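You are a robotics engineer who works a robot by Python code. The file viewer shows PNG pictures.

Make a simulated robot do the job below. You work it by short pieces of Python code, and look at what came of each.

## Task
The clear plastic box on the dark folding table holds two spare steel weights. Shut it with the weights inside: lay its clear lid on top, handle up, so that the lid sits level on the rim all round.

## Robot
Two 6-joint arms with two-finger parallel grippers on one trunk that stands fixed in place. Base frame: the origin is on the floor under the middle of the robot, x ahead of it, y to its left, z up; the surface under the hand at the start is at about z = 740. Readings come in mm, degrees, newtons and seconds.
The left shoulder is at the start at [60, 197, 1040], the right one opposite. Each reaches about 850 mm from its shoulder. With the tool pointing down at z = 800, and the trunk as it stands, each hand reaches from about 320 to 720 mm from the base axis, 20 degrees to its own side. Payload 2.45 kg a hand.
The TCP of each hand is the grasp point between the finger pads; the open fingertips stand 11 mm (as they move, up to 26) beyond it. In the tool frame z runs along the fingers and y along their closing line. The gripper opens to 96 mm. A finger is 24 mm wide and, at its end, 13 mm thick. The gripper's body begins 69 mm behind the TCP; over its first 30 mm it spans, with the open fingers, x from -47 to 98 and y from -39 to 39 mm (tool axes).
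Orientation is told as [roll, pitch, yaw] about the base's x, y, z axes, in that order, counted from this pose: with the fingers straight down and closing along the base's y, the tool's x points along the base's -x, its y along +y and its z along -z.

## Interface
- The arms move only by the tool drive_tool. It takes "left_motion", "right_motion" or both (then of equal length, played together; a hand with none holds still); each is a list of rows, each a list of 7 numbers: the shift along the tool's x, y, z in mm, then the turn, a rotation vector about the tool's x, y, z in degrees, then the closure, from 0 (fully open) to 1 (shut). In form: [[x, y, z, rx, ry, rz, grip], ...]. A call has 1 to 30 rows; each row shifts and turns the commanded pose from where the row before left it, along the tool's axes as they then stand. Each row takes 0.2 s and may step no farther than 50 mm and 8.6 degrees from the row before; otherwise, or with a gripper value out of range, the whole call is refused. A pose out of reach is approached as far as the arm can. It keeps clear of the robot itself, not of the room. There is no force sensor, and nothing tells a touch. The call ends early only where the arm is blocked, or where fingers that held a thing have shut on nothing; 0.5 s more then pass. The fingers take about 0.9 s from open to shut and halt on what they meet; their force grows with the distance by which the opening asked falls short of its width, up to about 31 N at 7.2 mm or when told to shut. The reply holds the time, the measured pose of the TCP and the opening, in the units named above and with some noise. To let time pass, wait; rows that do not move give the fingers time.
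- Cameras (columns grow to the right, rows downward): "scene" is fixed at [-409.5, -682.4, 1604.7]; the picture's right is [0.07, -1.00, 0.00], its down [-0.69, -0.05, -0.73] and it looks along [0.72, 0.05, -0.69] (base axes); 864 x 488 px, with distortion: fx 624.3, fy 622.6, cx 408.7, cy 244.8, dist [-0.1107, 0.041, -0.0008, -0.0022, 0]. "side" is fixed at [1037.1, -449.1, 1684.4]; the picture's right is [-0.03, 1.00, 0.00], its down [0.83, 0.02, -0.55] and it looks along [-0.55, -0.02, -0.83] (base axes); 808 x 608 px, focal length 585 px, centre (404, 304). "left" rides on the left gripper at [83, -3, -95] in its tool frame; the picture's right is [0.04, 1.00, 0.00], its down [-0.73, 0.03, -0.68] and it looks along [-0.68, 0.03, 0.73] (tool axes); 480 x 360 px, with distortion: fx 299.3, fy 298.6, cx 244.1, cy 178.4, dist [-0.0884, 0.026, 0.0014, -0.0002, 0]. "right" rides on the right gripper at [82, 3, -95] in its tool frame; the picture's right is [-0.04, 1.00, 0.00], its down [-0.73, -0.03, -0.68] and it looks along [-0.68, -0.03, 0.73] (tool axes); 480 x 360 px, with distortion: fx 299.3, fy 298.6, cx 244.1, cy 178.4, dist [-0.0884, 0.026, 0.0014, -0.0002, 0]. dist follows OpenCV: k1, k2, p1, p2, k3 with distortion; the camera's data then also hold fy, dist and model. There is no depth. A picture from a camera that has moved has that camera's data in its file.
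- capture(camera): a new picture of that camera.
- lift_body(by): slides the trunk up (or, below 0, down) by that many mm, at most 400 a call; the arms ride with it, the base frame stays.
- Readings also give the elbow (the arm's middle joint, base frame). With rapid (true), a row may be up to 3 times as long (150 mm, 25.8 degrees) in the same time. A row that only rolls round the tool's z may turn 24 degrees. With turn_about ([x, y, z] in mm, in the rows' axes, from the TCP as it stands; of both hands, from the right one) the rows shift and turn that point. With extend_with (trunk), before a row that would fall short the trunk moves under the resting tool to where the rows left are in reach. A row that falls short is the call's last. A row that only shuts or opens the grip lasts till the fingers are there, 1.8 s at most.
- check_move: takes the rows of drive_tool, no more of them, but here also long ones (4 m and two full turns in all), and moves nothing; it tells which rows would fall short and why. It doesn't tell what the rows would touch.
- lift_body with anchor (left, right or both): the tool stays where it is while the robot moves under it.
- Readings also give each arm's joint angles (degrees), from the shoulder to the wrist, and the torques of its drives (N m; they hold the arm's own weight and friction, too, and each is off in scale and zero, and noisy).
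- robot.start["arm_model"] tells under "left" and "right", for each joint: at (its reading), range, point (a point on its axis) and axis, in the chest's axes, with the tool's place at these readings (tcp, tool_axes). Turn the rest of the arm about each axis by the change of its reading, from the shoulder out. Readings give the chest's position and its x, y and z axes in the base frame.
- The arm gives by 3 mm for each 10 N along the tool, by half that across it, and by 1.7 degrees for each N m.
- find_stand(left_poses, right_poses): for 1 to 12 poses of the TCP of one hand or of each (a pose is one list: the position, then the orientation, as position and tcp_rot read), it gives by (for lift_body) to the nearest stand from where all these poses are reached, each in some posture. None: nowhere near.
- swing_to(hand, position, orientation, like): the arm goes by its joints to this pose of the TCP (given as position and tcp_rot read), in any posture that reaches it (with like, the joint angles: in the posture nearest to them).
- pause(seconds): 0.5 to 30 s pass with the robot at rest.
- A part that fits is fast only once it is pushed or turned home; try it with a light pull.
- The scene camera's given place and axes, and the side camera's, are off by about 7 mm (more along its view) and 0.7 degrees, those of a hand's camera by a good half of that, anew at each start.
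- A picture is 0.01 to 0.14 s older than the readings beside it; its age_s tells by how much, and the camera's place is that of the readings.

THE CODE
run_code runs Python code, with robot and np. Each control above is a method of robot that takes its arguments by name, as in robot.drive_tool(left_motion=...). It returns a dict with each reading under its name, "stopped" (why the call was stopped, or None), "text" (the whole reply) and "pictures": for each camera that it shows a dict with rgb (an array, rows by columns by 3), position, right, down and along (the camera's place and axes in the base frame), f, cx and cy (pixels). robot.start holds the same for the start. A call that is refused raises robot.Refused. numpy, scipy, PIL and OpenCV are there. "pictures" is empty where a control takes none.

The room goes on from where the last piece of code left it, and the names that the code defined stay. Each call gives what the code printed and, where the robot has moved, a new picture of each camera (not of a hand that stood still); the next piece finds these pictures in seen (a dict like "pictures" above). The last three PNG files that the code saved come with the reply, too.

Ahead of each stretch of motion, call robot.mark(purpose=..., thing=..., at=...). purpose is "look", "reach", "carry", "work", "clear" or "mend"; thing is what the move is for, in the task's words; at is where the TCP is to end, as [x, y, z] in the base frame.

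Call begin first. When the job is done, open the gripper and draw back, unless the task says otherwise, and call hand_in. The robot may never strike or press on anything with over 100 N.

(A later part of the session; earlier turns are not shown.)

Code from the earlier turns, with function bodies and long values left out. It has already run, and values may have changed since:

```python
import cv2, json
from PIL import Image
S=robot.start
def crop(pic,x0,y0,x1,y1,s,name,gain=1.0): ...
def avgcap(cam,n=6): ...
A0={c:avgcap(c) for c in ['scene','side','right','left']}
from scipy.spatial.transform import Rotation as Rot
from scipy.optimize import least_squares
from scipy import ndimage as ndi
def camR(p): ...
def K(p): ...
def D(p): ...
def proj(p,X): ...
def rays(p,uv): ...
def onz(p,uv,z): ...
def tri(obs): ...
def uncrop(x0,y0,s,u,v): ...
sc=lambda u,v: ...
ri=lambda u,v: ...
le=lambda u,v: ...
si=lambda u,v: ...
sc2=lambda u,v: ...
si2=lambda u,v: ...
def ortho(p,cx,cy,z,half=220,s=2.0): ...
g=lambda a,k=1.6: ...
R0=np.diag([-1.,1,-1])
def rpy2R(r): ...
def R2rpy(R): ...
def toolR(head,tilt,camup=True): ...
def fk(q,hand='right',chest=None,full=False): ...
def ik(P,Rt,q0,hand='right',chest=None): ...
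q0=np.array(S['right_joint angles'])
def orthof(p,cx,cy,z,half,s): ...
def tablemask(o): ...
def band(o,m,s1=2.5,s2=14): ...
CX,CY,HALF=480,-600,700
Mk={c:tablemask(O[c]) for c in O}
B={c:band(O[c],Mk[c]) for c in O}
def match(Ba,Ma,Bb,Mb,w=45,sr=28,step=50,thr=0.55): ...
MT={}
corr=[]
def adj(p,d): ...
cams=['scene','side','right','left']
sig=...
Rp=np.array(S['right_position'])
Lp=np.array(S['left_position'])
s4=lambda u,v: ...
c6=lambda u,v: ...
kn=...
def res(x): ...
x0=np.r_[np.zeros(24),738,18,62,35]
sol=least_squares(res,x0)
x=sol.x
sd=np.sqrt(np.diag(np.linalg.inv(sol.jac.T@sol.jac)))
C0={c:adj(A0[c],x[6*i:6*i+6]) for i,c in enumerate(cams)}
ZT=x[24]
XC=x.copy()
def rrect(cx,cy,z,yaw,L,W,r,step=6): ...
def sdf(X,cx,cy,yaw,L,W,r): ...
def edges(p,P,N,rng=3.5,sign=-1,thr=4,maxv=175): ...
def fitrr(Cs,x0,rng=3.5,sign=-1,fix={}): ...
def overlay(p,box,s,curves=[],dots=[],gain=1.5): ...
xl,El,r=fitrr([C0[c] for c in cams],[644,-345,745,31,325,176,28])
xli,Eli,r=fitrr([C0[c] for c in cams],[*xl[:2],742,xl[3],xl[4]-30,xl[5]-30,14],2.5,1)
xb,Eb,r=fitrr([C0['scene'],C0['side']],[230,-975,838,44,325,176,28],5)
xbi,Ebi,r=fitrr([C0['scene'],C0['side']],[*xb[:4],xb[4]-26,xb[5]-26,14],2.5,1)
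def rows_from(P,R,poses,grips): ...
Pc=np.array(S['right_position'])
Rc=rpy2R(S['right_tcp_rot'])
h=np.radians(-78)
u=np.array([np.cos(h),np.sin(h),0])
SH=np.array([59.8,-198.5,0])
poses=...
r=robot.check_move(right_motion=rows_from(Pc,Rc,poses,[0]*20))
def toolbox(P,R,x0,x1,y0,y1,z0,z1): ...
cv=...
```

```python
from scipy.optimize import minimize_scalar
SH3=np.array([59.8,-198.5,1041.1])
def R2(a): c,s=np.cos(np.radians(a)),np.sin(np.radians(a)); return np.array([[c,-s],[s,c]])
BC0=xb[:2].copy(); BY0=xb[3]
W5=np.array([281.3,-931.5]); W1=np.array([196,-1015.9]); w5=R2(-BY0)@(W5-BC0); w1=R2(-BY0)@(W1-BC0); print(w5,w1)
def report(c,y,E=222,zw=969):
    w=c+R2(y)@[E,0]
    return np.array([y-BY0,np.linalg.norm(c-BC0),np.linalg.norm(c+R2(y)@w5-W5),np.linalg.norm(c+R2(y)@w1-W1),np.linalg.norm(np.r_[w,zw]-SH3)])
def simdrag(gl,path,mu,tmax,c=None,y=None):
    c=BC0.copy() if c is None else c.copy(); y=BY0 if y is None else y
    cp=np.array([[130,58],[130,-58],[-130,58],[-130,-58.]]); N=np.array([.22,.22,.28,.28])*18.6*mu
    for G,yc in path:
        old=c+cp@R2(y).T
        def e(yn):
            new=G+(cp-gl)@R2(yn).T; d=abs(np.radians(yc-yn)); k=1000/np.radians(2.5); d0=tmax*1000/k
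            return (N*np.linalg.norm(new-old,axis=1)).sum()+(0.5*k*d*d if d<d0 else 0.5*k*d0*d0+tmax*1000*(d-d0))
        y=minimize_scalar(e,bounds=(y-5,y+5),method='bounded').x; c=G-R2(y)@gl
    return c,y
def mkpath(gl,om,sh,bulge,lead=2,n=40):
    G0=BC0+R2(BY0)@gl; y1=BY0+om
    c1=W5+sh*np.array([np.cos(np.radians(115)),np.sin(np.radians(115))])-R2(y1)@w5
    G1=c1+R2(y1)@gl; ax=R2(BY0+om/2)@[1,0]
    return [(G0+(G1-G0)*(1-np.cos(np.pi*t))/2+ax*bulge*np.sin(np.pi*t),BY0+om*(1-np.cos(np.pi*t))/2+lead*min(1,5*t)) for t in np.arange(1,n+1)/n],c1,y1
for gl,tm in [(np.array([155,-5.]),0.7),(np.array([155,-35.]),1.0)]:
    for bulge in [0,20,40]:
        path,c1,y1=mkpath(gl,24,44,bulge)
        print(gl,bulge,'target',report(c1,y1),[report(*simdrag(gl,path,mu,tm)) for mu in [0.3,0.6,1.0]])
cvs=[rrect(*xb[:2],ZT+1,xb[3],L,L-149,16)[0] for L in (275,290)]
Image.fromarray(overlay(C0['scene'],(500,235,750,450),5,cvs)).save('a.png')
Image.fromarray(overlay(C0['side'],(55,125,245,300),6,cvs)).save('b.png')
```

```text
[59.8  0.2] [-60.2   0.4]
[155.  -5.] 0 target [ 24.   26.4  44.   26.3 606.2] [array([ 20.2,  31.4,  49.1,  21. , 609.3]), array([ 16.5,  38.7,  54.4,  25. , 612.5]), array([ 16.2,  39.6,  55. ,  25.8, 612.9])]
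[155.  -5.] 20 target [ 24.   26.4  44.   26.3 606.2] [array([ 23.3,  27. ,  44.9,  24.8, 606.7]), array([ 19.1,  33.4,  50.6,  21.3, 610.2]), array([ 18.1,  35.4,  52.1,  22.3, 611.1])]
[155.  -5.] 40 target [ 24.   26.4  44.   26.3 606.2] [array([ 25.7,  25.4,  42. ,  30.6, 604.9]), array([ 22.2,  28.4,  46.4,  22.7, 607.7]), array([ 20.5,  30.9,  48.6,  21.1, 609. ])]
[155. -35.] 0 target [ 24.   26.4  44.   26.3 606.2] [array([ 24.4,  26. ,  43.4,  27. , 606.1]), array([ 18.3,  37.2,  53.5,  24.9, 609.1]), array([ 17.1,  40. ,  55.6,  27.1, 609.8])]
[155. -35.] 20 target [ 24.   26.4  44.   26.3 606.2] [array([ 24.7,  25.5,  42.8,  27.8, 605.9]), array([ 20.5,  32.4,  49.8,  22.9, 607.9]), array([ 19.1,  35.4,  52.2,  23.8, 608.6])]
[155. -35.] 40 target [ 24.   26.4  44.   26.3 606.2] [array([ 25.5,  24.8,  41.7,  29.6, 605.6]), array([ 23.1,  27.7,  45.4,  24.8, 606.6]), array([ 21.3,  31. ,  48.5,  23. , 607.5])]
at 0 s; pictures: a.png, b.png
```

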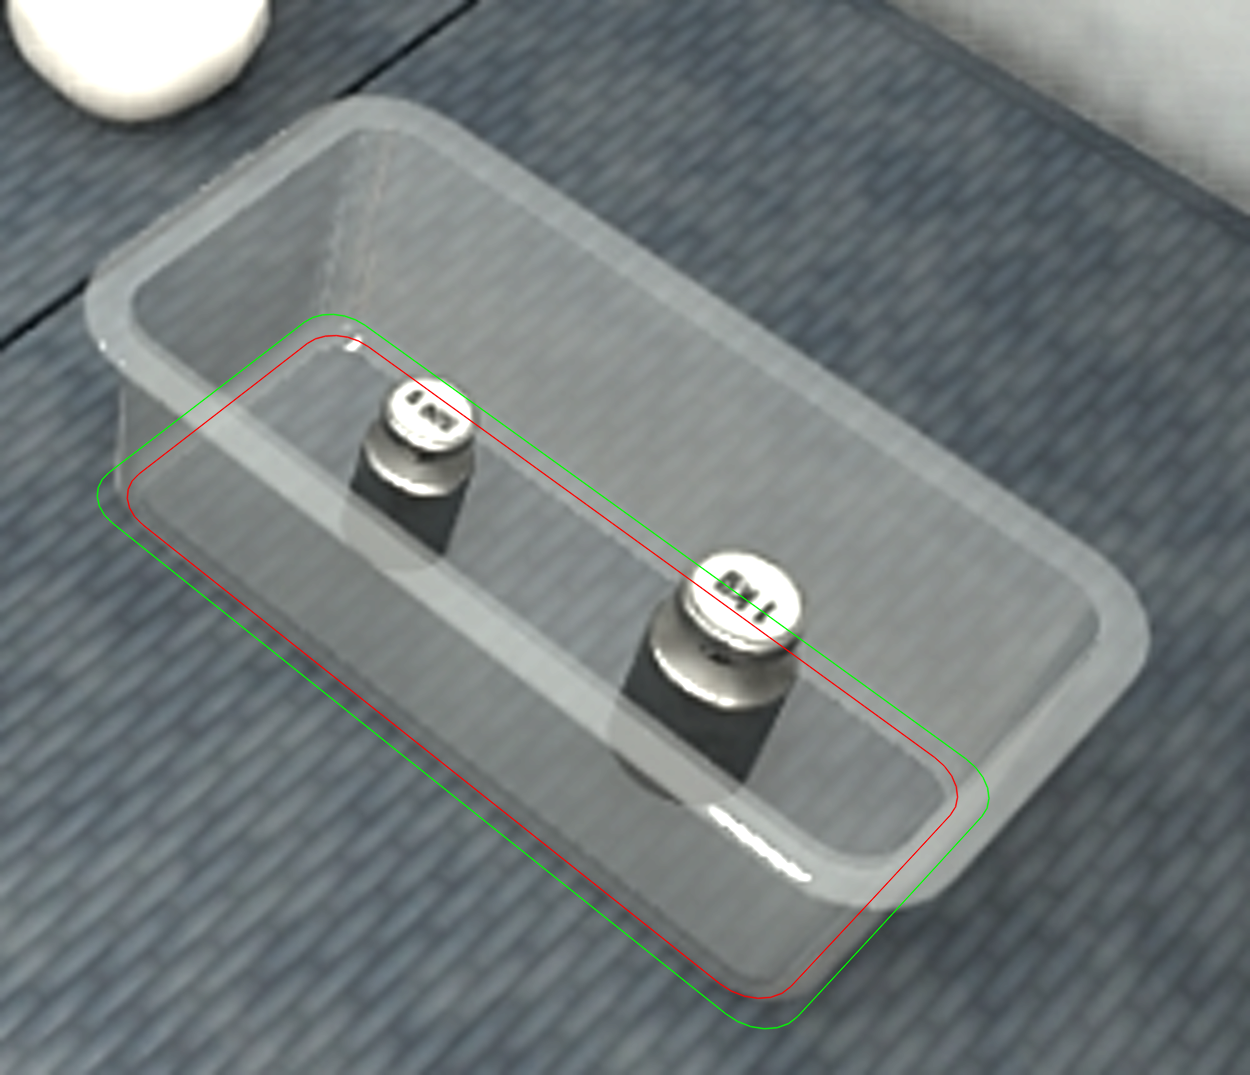

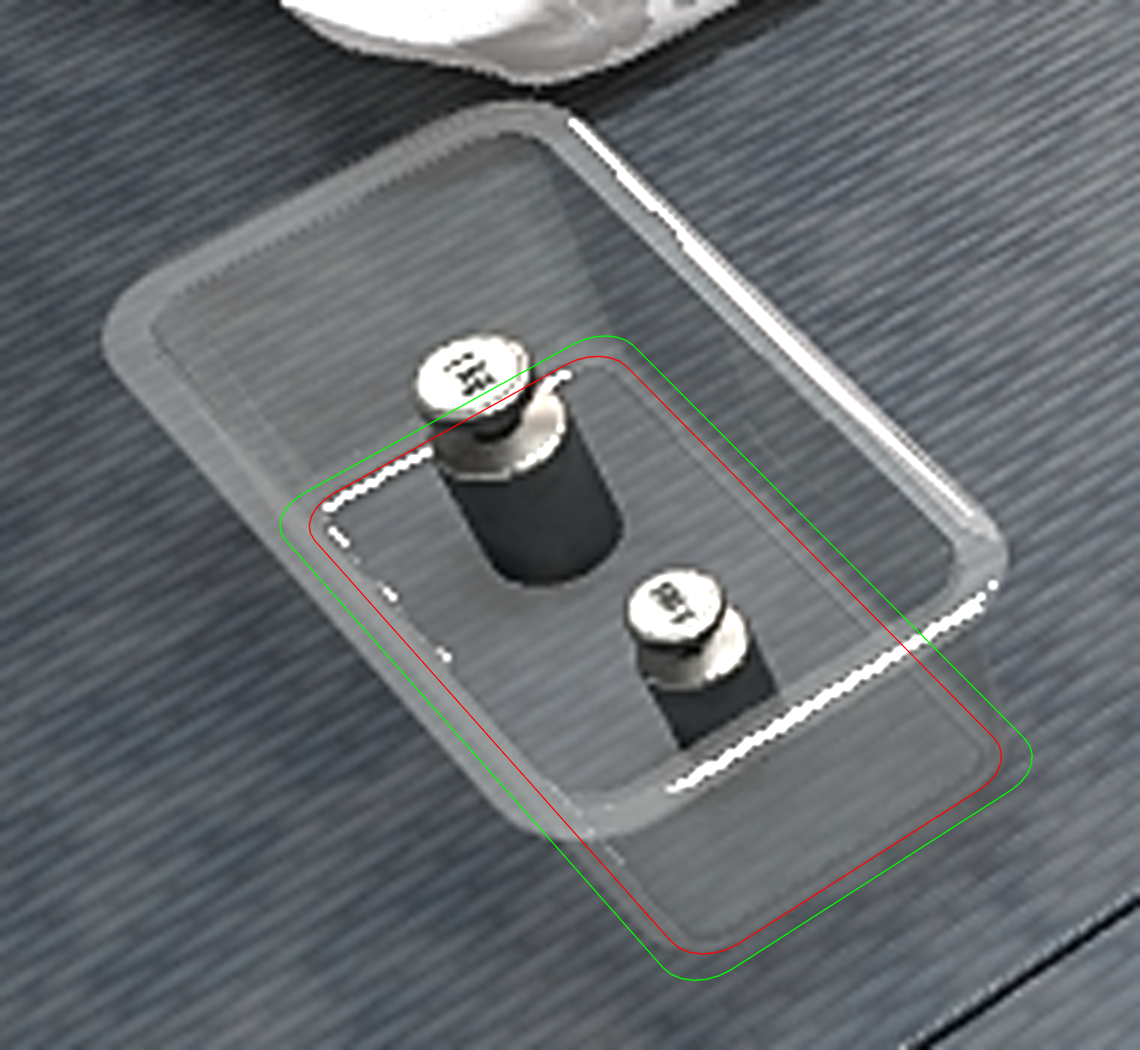

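```python
def Rz(a): return Rot.from_euler('z',a,degrees=True).as_matrix()
GL=np.array([155.5,-28.])
def wallpose(G,yaw,zf=838,tilt=50,lean=6):
    v=Rz(yaw)@[0,1,0]
    R=Rot.from_rotvec(v*np.radians(lean)).as_matrix()@toolR(yaw-90,tilt)
    return np.r_[G,zf]-5*R[:,2],R
Pg,Rg=wallpose(BC0+R2(BY0)@GL,BY0); print(Pg,Rz(-BY0)@Rg[:,2]*100,R2rpy(Rg))
qg,e=ik(Pg,Rg,[75,60,0,45,60,30,110]); print(qg,e)
Ppre=Pg-90*Rg[:,2]; qpre,e=ik(Ppre,Rg,qg); print(Ppre,qpre,e)
path,c1,y1=mkpath(GL,24,44,40)
dr=[wallpose(G,y) for G,y in path[9::10]]
q=qg
for P,R in dr: q,e=ik(P,R,q); print('drag',P,q,e)
TILT=62;OFF=9.5
def lidpose(c,zc,head,tilt=TILT,off=OFF):
    R=toolR(head,tilt); corner=np.r_[c,zc]-off*(Rz(head)@[1,0,0])
    return corner-R@[-12,0,25.7],R
Pl,Rl=lidpose(xl[:2],ZT+4.5,xl[3]); ql,e=ik(Pl,Rl,[40,60,0,90,90,60,90]); print('lid',Pl,ql,e)
Pb,Rb=lidpose(c1,840,y1-180); qb,e=ik(Pb,Rb,[65,60,0,40,90,-45,90]); print('place',Pb,qb,e)
for t in np.linspace(0,1,9):
    q=q0+(qpre-q0)*t; P,R=fk(q); print(t,P,R2rpy(R))
ql2,e=ik(Pl+[0,0,80],Rl,ql); qb2,e=ik(Pb+[0,0,50],Rb,qb); print(ql2,qb2)
for t in np.linspace(0,1,9):
    q=ql2+(qb2-ql2)*t; P,R=fk(q); L=R@Rl.T; print(t,P,Rot.from_matrix(L).as_euler('xyz',degrees=True))
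```

```text
[ 366.6 -881.2  841.2] [ -6.7 -76.6 -63.9] [  9.3  49.6 141.9]
[ 69.8  53.    0.   51.9  51.5  14.4 102.8] 6.21779685221372e-12
[ 322.3 -828.   898.7] [71.9 34.5  0.  80.  91.4 13.1 61.1] 2.50425098973695e-13
drag [ 375.2 -847.3  841.2] [69.4 48.2  0.  62.9 74.3 15.4 76. ] 2.756585958565259e-13
drag [ 365.1 -812.6  841.2] [71.5 44.   0.  72.3 84.1 22.7 58.7] 1.0174348601151923e-12
drag [ 342.3 -797.7  841.2] [75.5 43.1  0.  73.7 78.3 32.  56.4] 3.8033344196215677e-13
drag [ 320.1 -811.1  841.2] [78.8 45.4  0.  67.4 70.9 38.5 60.8] 7.074648413149163e-13
lid [ 619.8 -359.5  766. ] [38.  59.1  0.  85.4 89.  42.9 25.4] 3.1781464485607037e-13
place [ 250.8 -922.7  862.7] [ 63.9  60.3   0.   40.5  92.  -44.3 103.5] 4.018092395199626e-13
0.0 [ 321.5 -353.3 1002.2] [ 0. -0.  0.]
0.125 [ 362.3 -357.7  993.2] [ 11.3  -2.3 -23.8]
0.25 [ 406.2 -383.   987.1] [ 21.7   0.2 -48.6]
0.375 [ 444.6 -431.   981.2] [ 29.7   6.7 -73.3]
0.5 [ 468.8 -499.3  973.3] [ 34.5  15.7 -98. ]
0.625 [ 471.3 -582.   961.5] [  35.6   26.  -123.3]
0.75 [ 447.7 -670.7  945.2] [  32.3   36.1 -150.7]
0.875 [ 397.1 -755.7  924.1] [ 23.7  44.6 178. ]
1.0 [ 322.3 -828.   898.7] [  9.3  49.6 141.9]
[35.4 47.7  0.  91.8 85.5 41.6 32.9] [ 63.2  54.3   0.   43.6  95.1 -45.2  99.2]
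0.0 [ 619.8 -359.5  846. ] [0. 0. 0.]
0.125 [ 625.3 -450.5  825.5] [ -3.7   6.1 -15.7]
0.25 [ 613.8 -544.7  814.2] [ -7.6   9.8 -33.1]
0.375 [ 585.1 -637.1  812.2] [-11.   11.  -51.4]
0.5 [ 539.9 -722.7  819.2] [-13.   10.1 -70.1]
0.625 [ 480.3 -797.1  834.2] [-13.1   7.7 -88.7]
0.75 [ 409.6 -856.7  855.9] [ -11.     4.7 -107.1]
0.875 [ 331.7 -898.9  882.7] [  -6.5    1.8 -125.3]
1.0 [ 250.8 -922.7  912.7] [   0.     0.  -143.4]
at 0 s; pictures: none, as the robot has not moved
```

```python
def carrypath(Pa,Ra,qa,Pb,Rb,qb,ts,zf):
    # level carry: yaw and height prescribed, radius chosen so that joint 5 runs smoothly
    dy=Rot.from_matrix(Rb@Ra.T).as_rotvec()
    ha=np.arctan2(*(Pa-SH3)[1::-1]); hb=np.arctan2(*(Pb-SH3)[1::-1]); out=[]; q=qa.copy()
    for t in ts:
        R=Rot.from_rotvec(dy*t).as_matrix()@Ra; h=ha+(hb-ha)*t; n=np.array([-np.sin(h),np.cos(h),0]); j5=qa[4]+(qb[4]-qa[4])*t
        def f(x):
            qq=np.array([x[0],x[1],0,x[2],j5,x[3],x[4]]); p,r=fk(qq)
            return np.r_[(p-SH3)@n,p[2]-zf(t),200*Rot.from_matrix(r@R.T).as_rotvec()]
        s=least_squares(f,q[[0,1,3,5,6]]); x=s.x; q=np.array([x[0],x[1],0,x[2],j5,x[3],x[4]])
        out.append((fk(q)[0],R,q,np.linalg.norm(s.fun)))
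    return out
cp=carrypath(Pl+[0,0,80],Rl,ql2,Pb+[0,0,50],Rb,qb2,np.arange(0,19)/18,lambda t:846+(912.7-846)*t+45*np.sin(np.pi*t))
for P,R,q,e in cp: print(P,q,round(e,2))
Ppre=Pg+[0,0,62]+25*(Rz(BY0)@[0,1,0]); qpre,e=ik(Ppre,Rg,qg); print(Ppre,qpre)
seq=[fk(q0+(qpre-q0)*t) for t in (.25,.5,.75,1)]+[(Pg,Rg),dr[1],dr[3],(dr[3][0]+[0,0,70],dr[3][1]),(Pl+[0,0,80],Rl),(Pl,Rl)]+[(P,R) for P,R,q,e in cp]+[(Pb,Rb)]
print(len(seq),robot.check_move(right_motion=rows_from(Pc,Rc,seq,[0.5]*40))['text'])
```

```text
[ 619.8 -359.5  846. ] [35.4 47.7  0.  91.8 85.5 41.6 32.9] 0.0
[ 652.8 -406.5  857.5] [35.7 49.3  0.  83.5 86.1 38.1 40.4] 0.0
[ 673.3 -454.1  868.8] [36.5 50.4  0.  76.7 86.6 34.2 46.6] 0.0
[ 684.  -501.7  879.6] [37.6 51.2  0.  71.2 87.1 30.  51.9] 0.0
[ 686.5 -548.6  889.7] [38.8 51.7  0.  66.6 87.6 25.5 56.5] 0.0
[ 681.9 -594.5  899. ] [40.1 52.1  0.  62.7 88.2 20.9 60.6] 0.0
[ 671.1 -638.8  907.2] [41.5 52.3  0.  59.3 88.7 16.  64.3] 0.0
[ 654.8 -681.2  914.2] [43.  52.5  0.  56.4 89.2 11.  67.6] 0.0
[ 633.5 -721.3  920. ] [44.6 52.7  0.  53.8 89.8  6.  70.7] 0.0
[ 607.8 -758.7  924.3] [46.2 52.9  0.  51.5 90.3  0.8 73.6] 0.0
[ 578.1 -793.   927.4] [47.8 53.1  0.  49.5 90.8 -4.4 76.4] 0.0
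[ 544.8 -823.9  929. ] [49.6 53.4  0.  47.6 91.4 -9.6 79.1] 0.0
[ 508.5 -851.2  929.4] [ 51.3  53.8   0.   45.9  91.9 -14.8  81.7] 0.0
[ 469.4 -874.5  928.6] [ 53.2  54.1   0.   44.5  92.4 -20.   84.3] 0.0
[ 428.2 -893.5  926.8] [ 55.1  54.4   0.   43.3  93.  -25.2  86.9] 0.0
[ 385.3 -908.1  924.1] [ 57.   54.7   0.   42.5  93.5 -30.3  89.7] 0.0
[ 341.1 -918.   920.7] [ 59.   54.8   0.   42.2  94.  -35.4  92.6] 0.0
[ 296.1 -922.9  916.8] [ 61.1  54.7   0.   42.5  94.5 -40.4  95.8] 0.0
[ 250.8 -922.7  912.7] [ 63.2  54.3   0.   43.6  95.1 -45.2  99.2] 0.0
[ 349.  -863.4  903.2] [ 70.2  41.3   0.   64.2  54.1  14.3 100. ]
30 every row is in reach
at 0 s; pictures: scene, side
```

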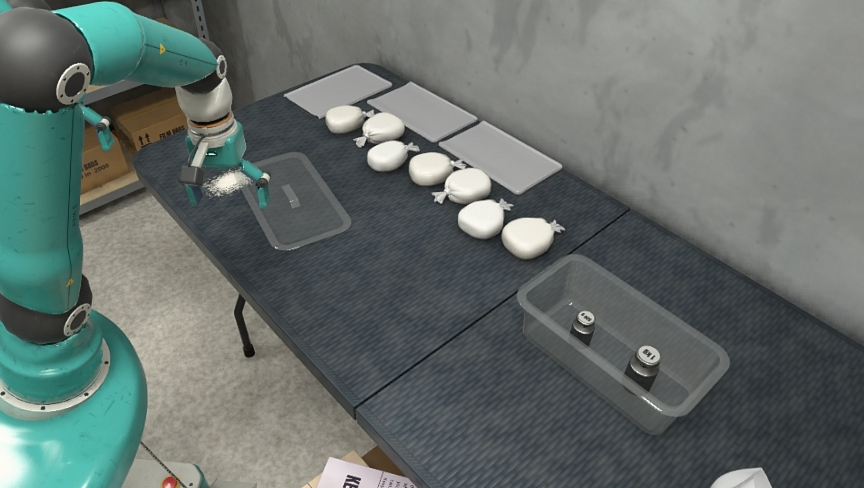

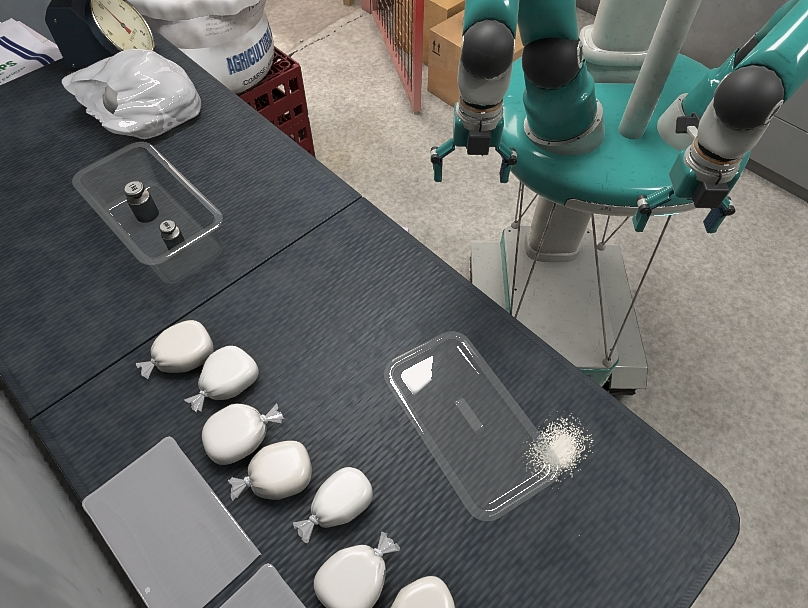

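```python
def steps(rows): 
    a=np.array(rows); return np.linalg.norm(a[:,:3],axis=1).max(),np.linalg.norm(a[:,3:6],axis=1).max()
def ease(n,k=2):
    w=np.ones(n); 
    for i in range(k): w[i]=w[-1-i]=(i+1)/(k+1)
    return np.cumsum(w)/w.sum()
def readings(n=8):
    rs=[robot.capture(camera='right') for i in range(n)]
    if 'right_position' not in rs[0]: return None
    return (np.mean([r['right_position'] for r in rs],0),Rot.from_matrix([rpy2R(r['right_tcp_rot']) for r in rs]).mean().as_matrix(),np.mean([r['right_grip_width'] for r in rs]))
T0=readings(); print(T0)
if T0 is not None: Pc,Rc=T0[0],T0[1]
cmd={'P':Pc,'R':Rc}
def drive(poses,grips,**kw):
    if np.isscalar(grips): grips=[grips]*len(poses)
    rows=rows_from(cmd['P'],cmd['R'],poses,grips)
    r=robot.drive_tool(right_motion=rows,**kw)
    cmd['P'],cmd['R']=poses[-1]
    print('stopped',r['stopped'],'| aim',cmd['P'],R2rpy(cmd['R']))
    print({k:r[k] for k in ['time_s','right_position','right_tcp_rot','right_grip_width','right_joint angles','right_joint torques','chest position']})
    return r
# swing (lean) and twist (clockwise turn) spread evenly over the way
zs=Rg[:,2]; ax=np.cross(Rc[:,2],zs); an=np.arccos(Rc[:,2]@zs); ax/=np.linalg.norm(ax)
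tw=Rot.from_matrix(Rc.T@Rot.from_rotvec(-ax*an).as_matrix()@Rg).as_rotvec()[2]%(2*np.pi)
poses=[];q=q0
ts=ease(30,1)
for t in ts:
    R=Rot.from_rotvec(ax*an*t).as_matrix()@Rc@Rot.from_rotvec([0,0,tw*t]).as_matrix()
    P=Pc+(Ppre-Pc)*t+np.array([25,0,15])*np.sin(np.pi*t); poses.append((P,R)); q,e=ik(P,R,q)
    if len(poses)%5==0: print(P,q,round(e,2))
rows=rows_from(Pc,Rc,poses,0.5*ts); print(steps(rows)); ck=robot.check_move(right_motion=rows)['text']; print(ck)
if 'every row' in ck and steps(rows)[1]<8.6:
    robot.mark(purpose='reach',thing='clear plastic box',at=[float(v) for v in Pg])
    r=drive(poses,np.clip((ts-0.4)/0.4,0,1)*0.5)
```

```text
None
[ 337.4 -431.3  991.9] [ 28.2  -1.7   0.  120.  -27.8  47.8  21.9] 0.0
[ 351.9 -519.5  981.1] [ 39.    3.1   0.  113.5 -29.8  37.4  51.8] 0.0
[ 360.2 -607.7  966.5] [ 48.7   9.6   0.  105.8 -27.6  26.3  80.3] 0.0
[ 361.4 -695.9  947.7] [ 57.3  18.1   0.   96.  -15.2  16.  100.9] 0.0
[ 356.4 -784.   925.2] [64.7 28.8  0.  82.5 23.5 10.7 97.1] 0.0
[ 349.  -863.4  903.2] [ 70.2  41.3   0.   64.2  54.1  14.3 100. ] 0.0
(np.float64(18.40213678665211), np.float64(7.860797362800608))
every row is in reach
stopped None | aim [ 349.  -863.4  903.2] [  9.3  49.6 141.9]
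{'time_s': 7.2, 'right_position': [349.8, -864.6, 902.7], 'right_tcp_rot': [9.2, 49.9, 141.9], 'right_grip_width': 47.4, 'right_joint angles': [70.2, 41.4, 0.0, 63.3, 53.0, 14.8, 101.3], 'right_joint torques': [-2.52, -23.41, 0.68, -6.23, 0.14, -0.23, -0.05], 'chest position': [0.3, -1.3, 1039.6]}
at 7 s; pictures: scene, right, side
```

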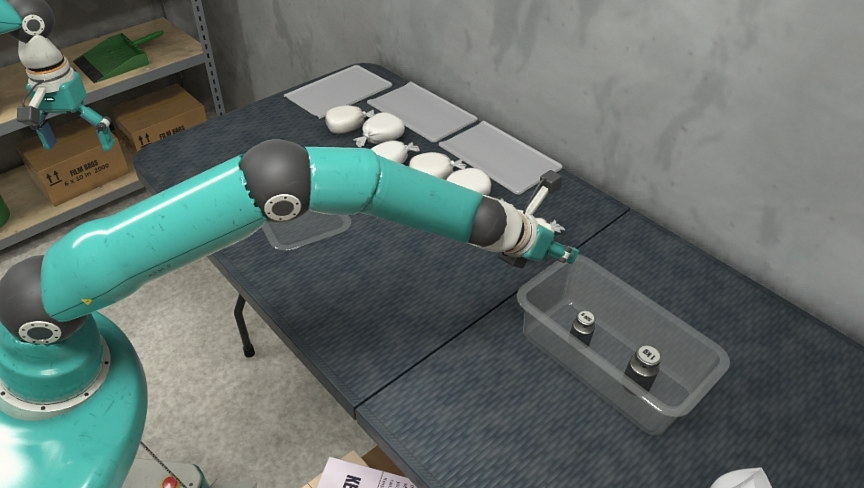

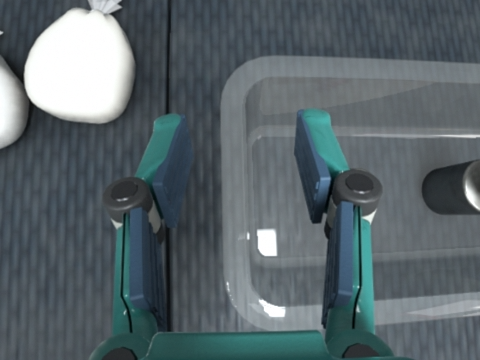

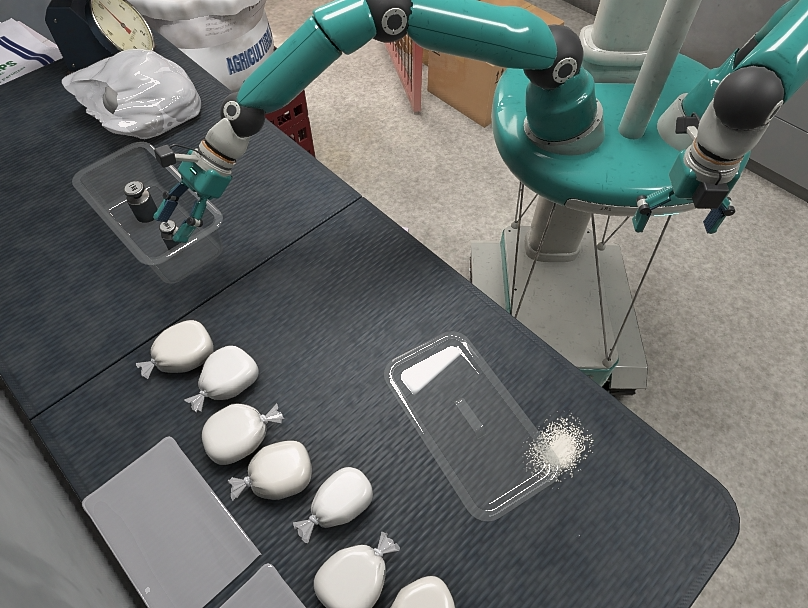

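```python
Rn=camR(A0['right']); MNT=np.r_[Rn@XC[12:15],Rn@XC[15:18]]   # mount correction in camera axes
def fixcam(c,p,mnt=None):
    if c=='right':
        m=MNT if mnt is None else mnt; R=camR(p); return adj(p,np.r_[R.T@m[:3],R.T@m[3:]])
    i=cams.index(c); return adj(p,XC[6*i:6*i+6])
def look(n=6):
    A={c:avgcap(c,n) for c in ['scene','side','right']}
    return A,{c:fixcam(c,A[c]) for c in A}
A1,C1=look(); r1=r
def fingers(P,R,w,ext): return [toolbox(P,R,-12,12,w/2,w/2+13,ext-39,ext),toolbox(P,R,-12,12,-w/2-13,-w/2,ext-39,ext)]
Pm=np.array(r['right_position']);Rm=rpy2R(r['right_tcp_rot'])
cv=[rrect(*xb)[0],rrect(*xbi)[0]]+fingers(Pm,Rm,47.4,24)
Image.fromarray(overlay(C1['right'],(0,0,480,360),3,cv,gain=1.3)).save('a.png')
Image.fromarray(overlay(C1['side'],(130,90,270,270),6,cv,gain=1.4)).save('b.png')
Image.fromarray(overlay(C1['scene'],(470,160,620,310),7,cv,gain=1.4)).save('c.png')
print(fitrr([C1['right']],xb,8,fix={4:326,5:176.5,6:37.3})[::2],xb)
print(A1['right']['position'],r['pictures'].keys())
```

```text
(array([ 238.7, -973.5,  838.5,   44.9,  326. ,  176.5,   37.3]), np.float64(0.04996405752865485)) [ 239.  -973.8  837.5   44.8  326.5  176.7   37.5]
[ 342.7 -842.4 1028.5] dict_keys([])
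at 7 s; pictures: a.png, b.png, c.png
```

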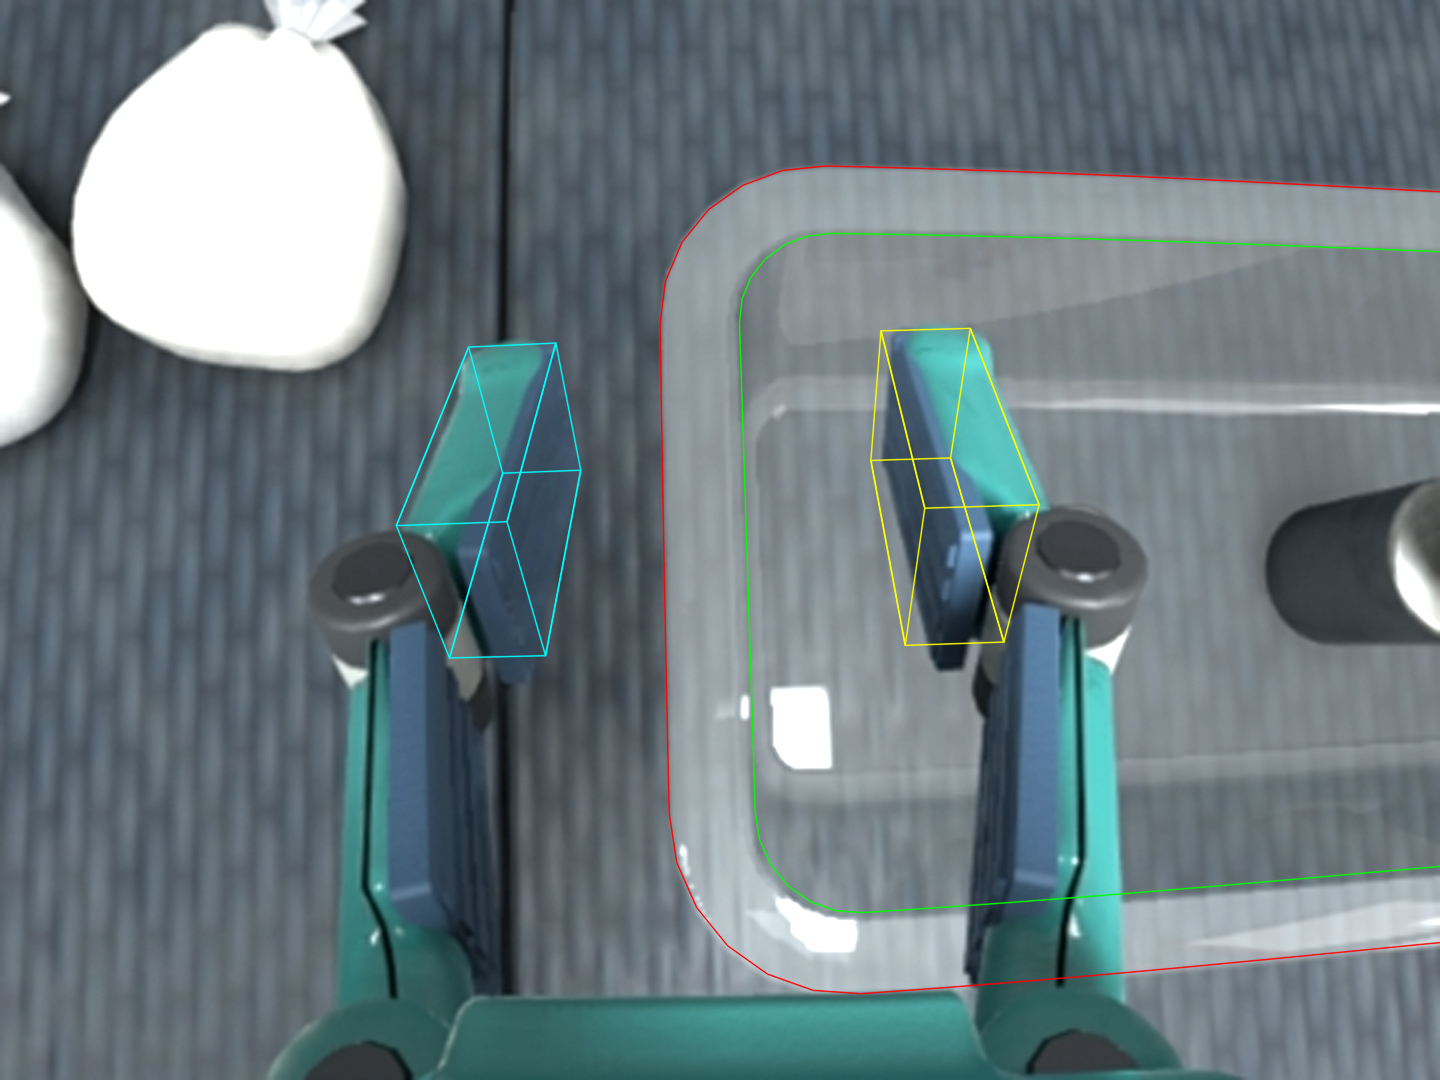

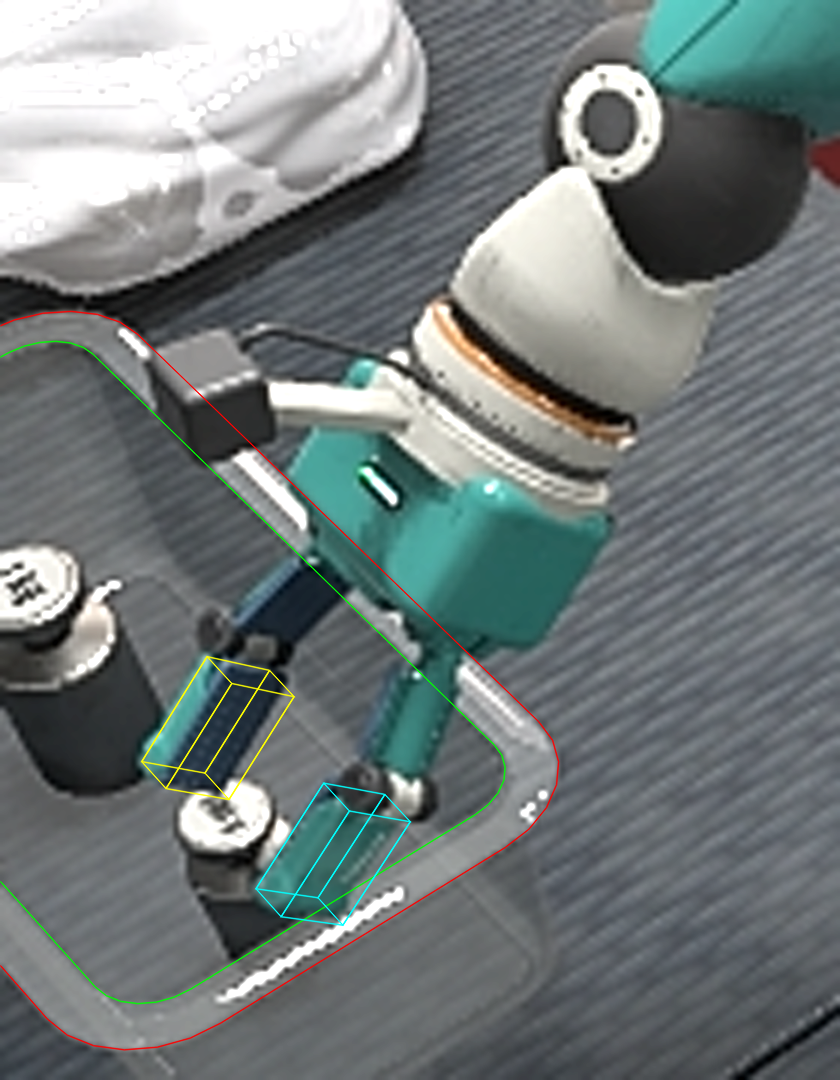

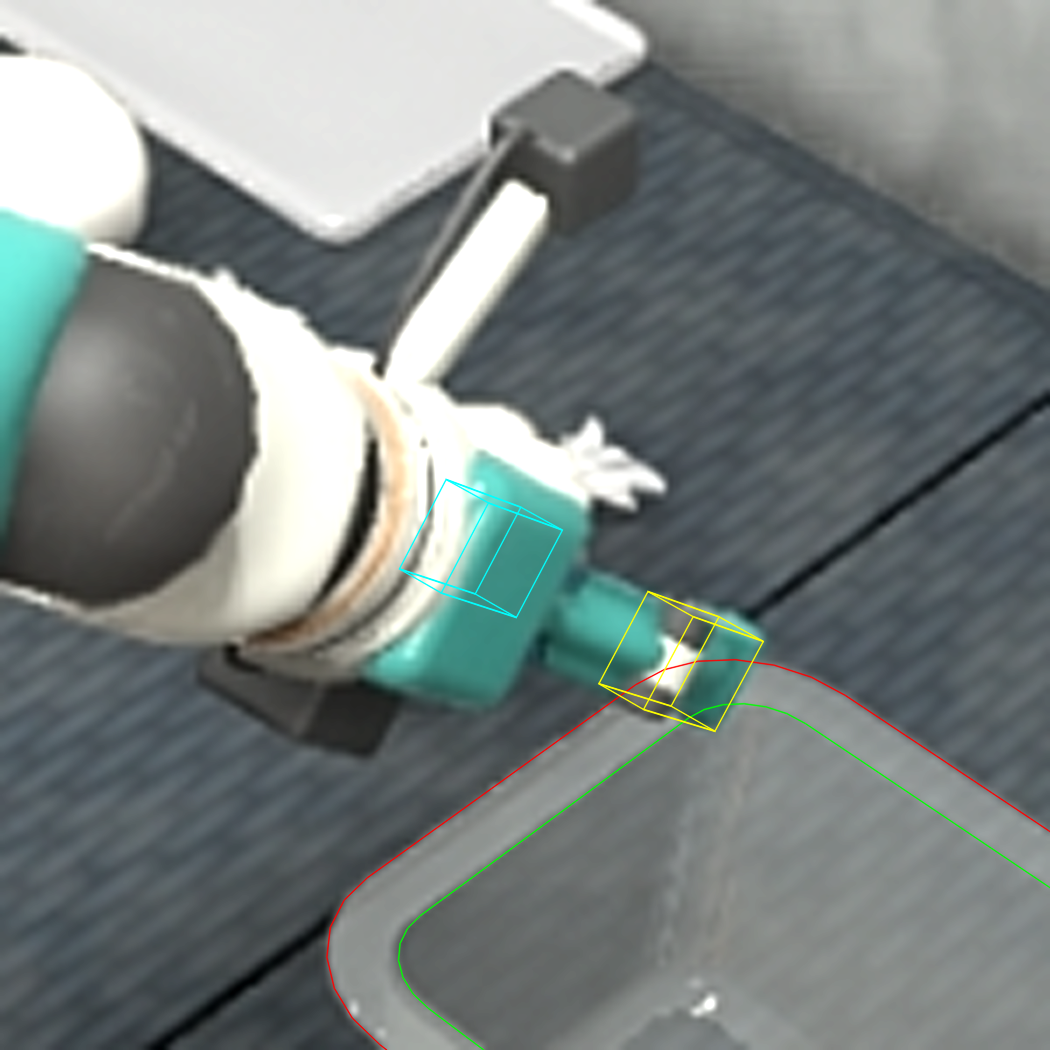

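```python
GL=np.array([155.5,-23.5])
Pg,Rg=wallpose(BC0+R2(BY0)@GL,BY0)
def line(Pa,Ra,Pb,Rb,ts):
    rv=Rot.from_matrix(Rb@Ra.T).as_rotvec()
    return [(Pa+(Pb-Pa)*t,Rot.from_rotvec(rv*t).as_matrix()@Ra) for t in ts]
robot.mark(purpose='reach',thing='clear plastic box',at=[float(v) for v in Pg])
ps=line(cmd['P'],cmd['R'],Pg,Rg,ease(5,1))
r=drive(ps+[(Pg,Rg)],[0.5,0.5,0.55,0.6,0.65,1.0])
```

```text
stopped None | aim [ 363.4 -878.   841.2] [  9.3  49.6 141.9]
{'time_s': 9.2, 'right_position': [365.7, -879.0, 842.9], 'right_tcp_rot': [9.4, 49.6, 142.0], 'right_grip_width': 17.1, 'right_joint angles': [69.9, 52.0, 0.0, 53.3, 52.9, 14.2, 101.4], 'right_joint torques': [-4.69, -25.24, 0.77, -6.26, 0.24, -0.09, -0.04], 'chest position': [0.1, -1.5, 1039.6]}
at 9 s; pictures: scene, right, side
```

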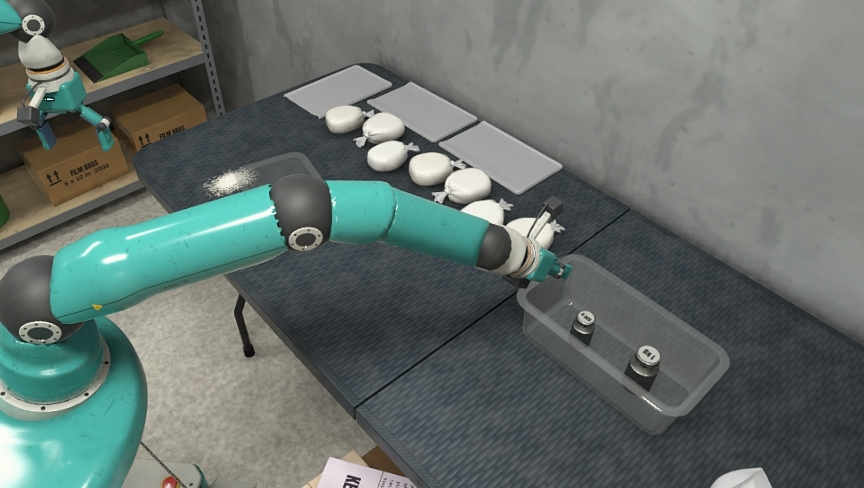

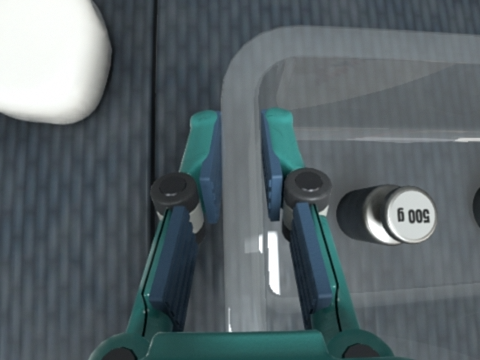

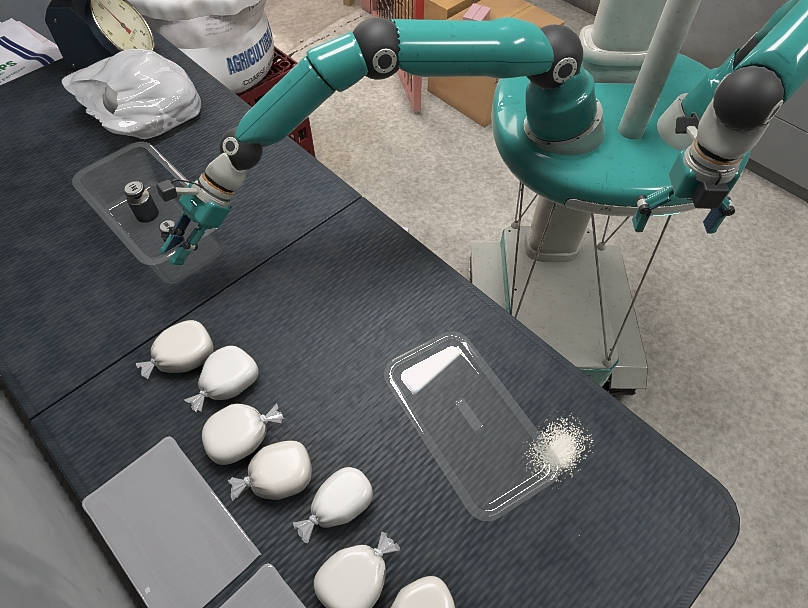

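```python
seam=onz(C0['scene'],[[357,407],[627,210],[480,318]],ZT); print((seam[:,:2]-BC0)@R2(BY0))
path,c1,y1=mkpath(GL,24,43,28,lead=1.5,n=20)
for k in [6,8,10,12,14,20]:
    c,y=simdrag(GL,path[:k],0.5,0.9); print(k,report(c,y),((c+R2(y)@[133,-58])-BC0)@R2(BY0))
dp=[wallpose(G,y) for G,y in path]
robot.mark(purpose='work',thing='clear plastic box (draw it into reach)',at=[float(v) for v in dp[-1][0]])
r=drive(dp[:10],1.0)
A2,C2=look(4)
c,y=simdrag(GL,path[:10],0.4,0.9)
x2,E2,e=fitrr([C2['scene'],C2['side']],[*c,837.5,y,326.5,176.7,37.5],6,fix={4:326.5,5:176.7,6:37.5}); print(x2,e,report(x2[:2],x2[3]),path[9][1]-BY0)
Image.fromarray(overlay(C2['scene'],(440,205,750,450),4,[rrect(*x2)[0],rrect(*xb)[0]])).save('a.png')
```

```text
[[ 209.2  371.3]
 [ 214.9 -370.5]
 [ 211.9   91.1]]
6 [  5.5  24.8  26.6  24.2 675.5] [161.9 -38.5]
8 [  8.3  31.7  35.1  30.4 659.6] [169.8 -27.2]
10 [ 11.3  37.2  42.5  35.1 643.7] [175.6 -15.2]
12 [ 13.9  41.   48.6  37.6 629.5] [178.4  -3.6]
14 [ 16.3  42.4  52.5  37.6 618.1] [178.4   6.4]
20 [ 21.5  29.1  46.8  22.2 608.7] [163.2  17.6]
stopped None | aim [ 355.1 -820.7  841.2] [  9.3  49.6 155.4]
{'time_s': 11.6, 'right_position': [356.3, -824.4, 843.0], 'right_tcp_rot': [9.5, 49.8, 154.9], 'right_grip_width': 17.1, 'right_joint angles': [72.6, 44.4, 0.0, 70.3, 81.1, 23.1, 62.2], 'right_joint torques': [-3.86, -24.49, 0.57, -6.13, 0.1, 1.23, -0.02], 'chest position': [0.2, -1.8, 1039.6]}
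[ 252.7 -941.4  837.4   56.8  326.5  176.7   37.5] 0.1246914606811913 [ 12.   35.2  40.5  33.8 643.9] 13.5
at 12 s; pictures: scene, right, side, a.png
```

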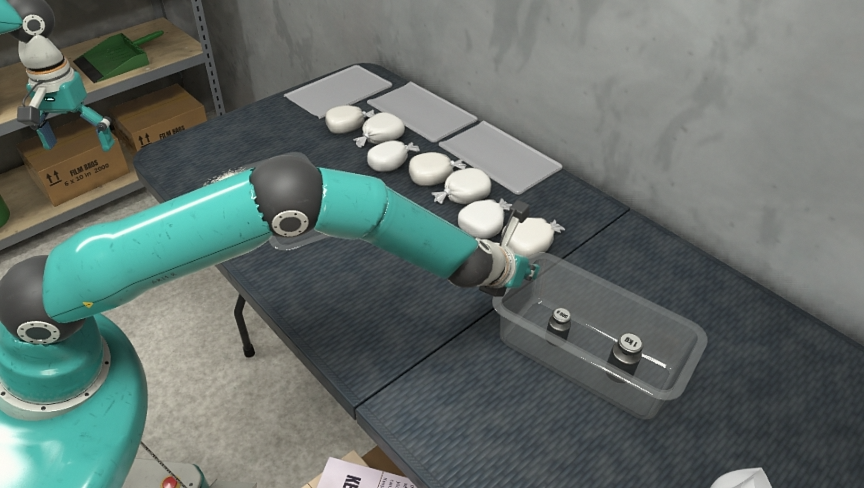

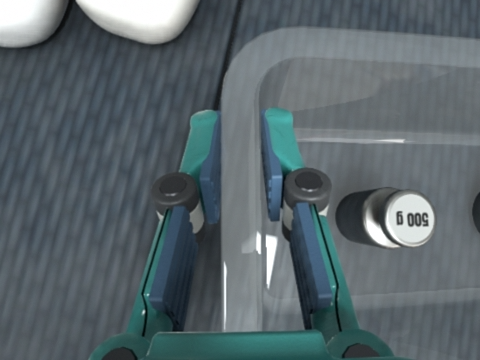

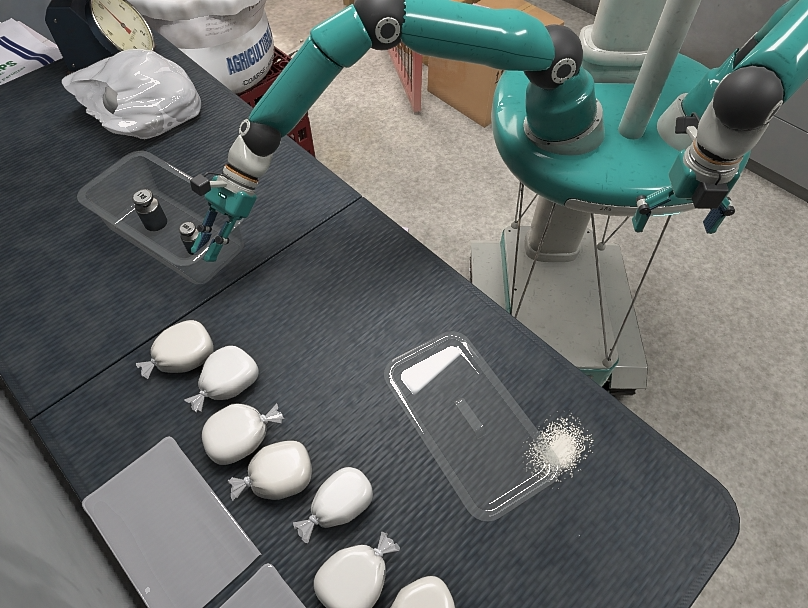

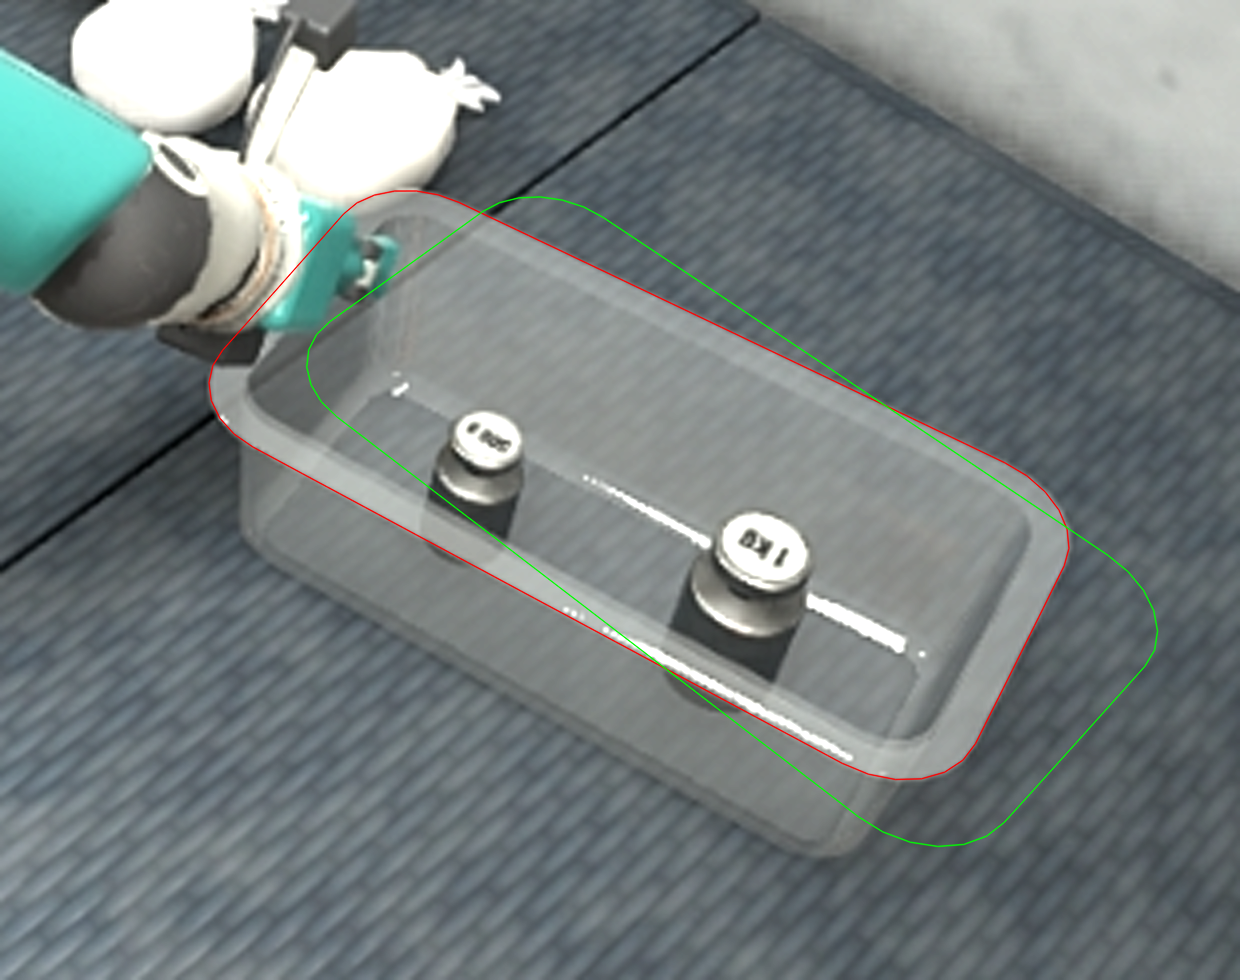

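```python
path2,c1,y1=mkpath(GL,24.5,45,28,lead=1.5,n=20)
dp2=[wallpose(G,y) for G,y in path2]
robot.mark(purpose='work',thing='clear plastic box (draw it into reach)',at=[float(v) for v in dp2[-1][0]])
r=drive(dp2[10:],1.0)
A3,C3=look(4)
x3,E3,e=fitrr([C3['scene'],C3['side']],[*c1,837.5,y1,326.5,176.7,37.5],6,fix={4:326.5,5:176.7,6:37.5}); print(x3,e,report(x3[:2],x3[3]),report(c1,y1))
Image.fromarray(overlay(C3['scene'],(440,205,750,450),4,[rrect(*x3)[0],rrect(*xb)[0]])).save('a.png')
```

```text
stopped None | aim [ 314.8 -808.   841.2] [  9.3  49.6 167.9]
{'time_s': 14.1, 'right_position': [317.0, -805.7, 842.0], 'right_tcp_rot': [8.7, 49.8, 167.4], 'right_grip_width': 17.1, 'right_joint angles': [79.3, 44.6, 0.0, 68.8, 71.6, 39.0, 60.0], 'right_joint torques': [0.59, -23.81, 0.71, -7.34, 0.75, -0.28, -0.22], 'chest position': [0.4, -0.8, 1039.6]}
[ 242.3 -944.9  837.3   69.8  326.5  176.7   37.5] 0.23022571712802176 [ 25.   29.1  46.6  29.1 601.7] [ 24.5  27.1  45.   27.  604.2]
at 14 s; pictures: scene, right, side, a.png
```

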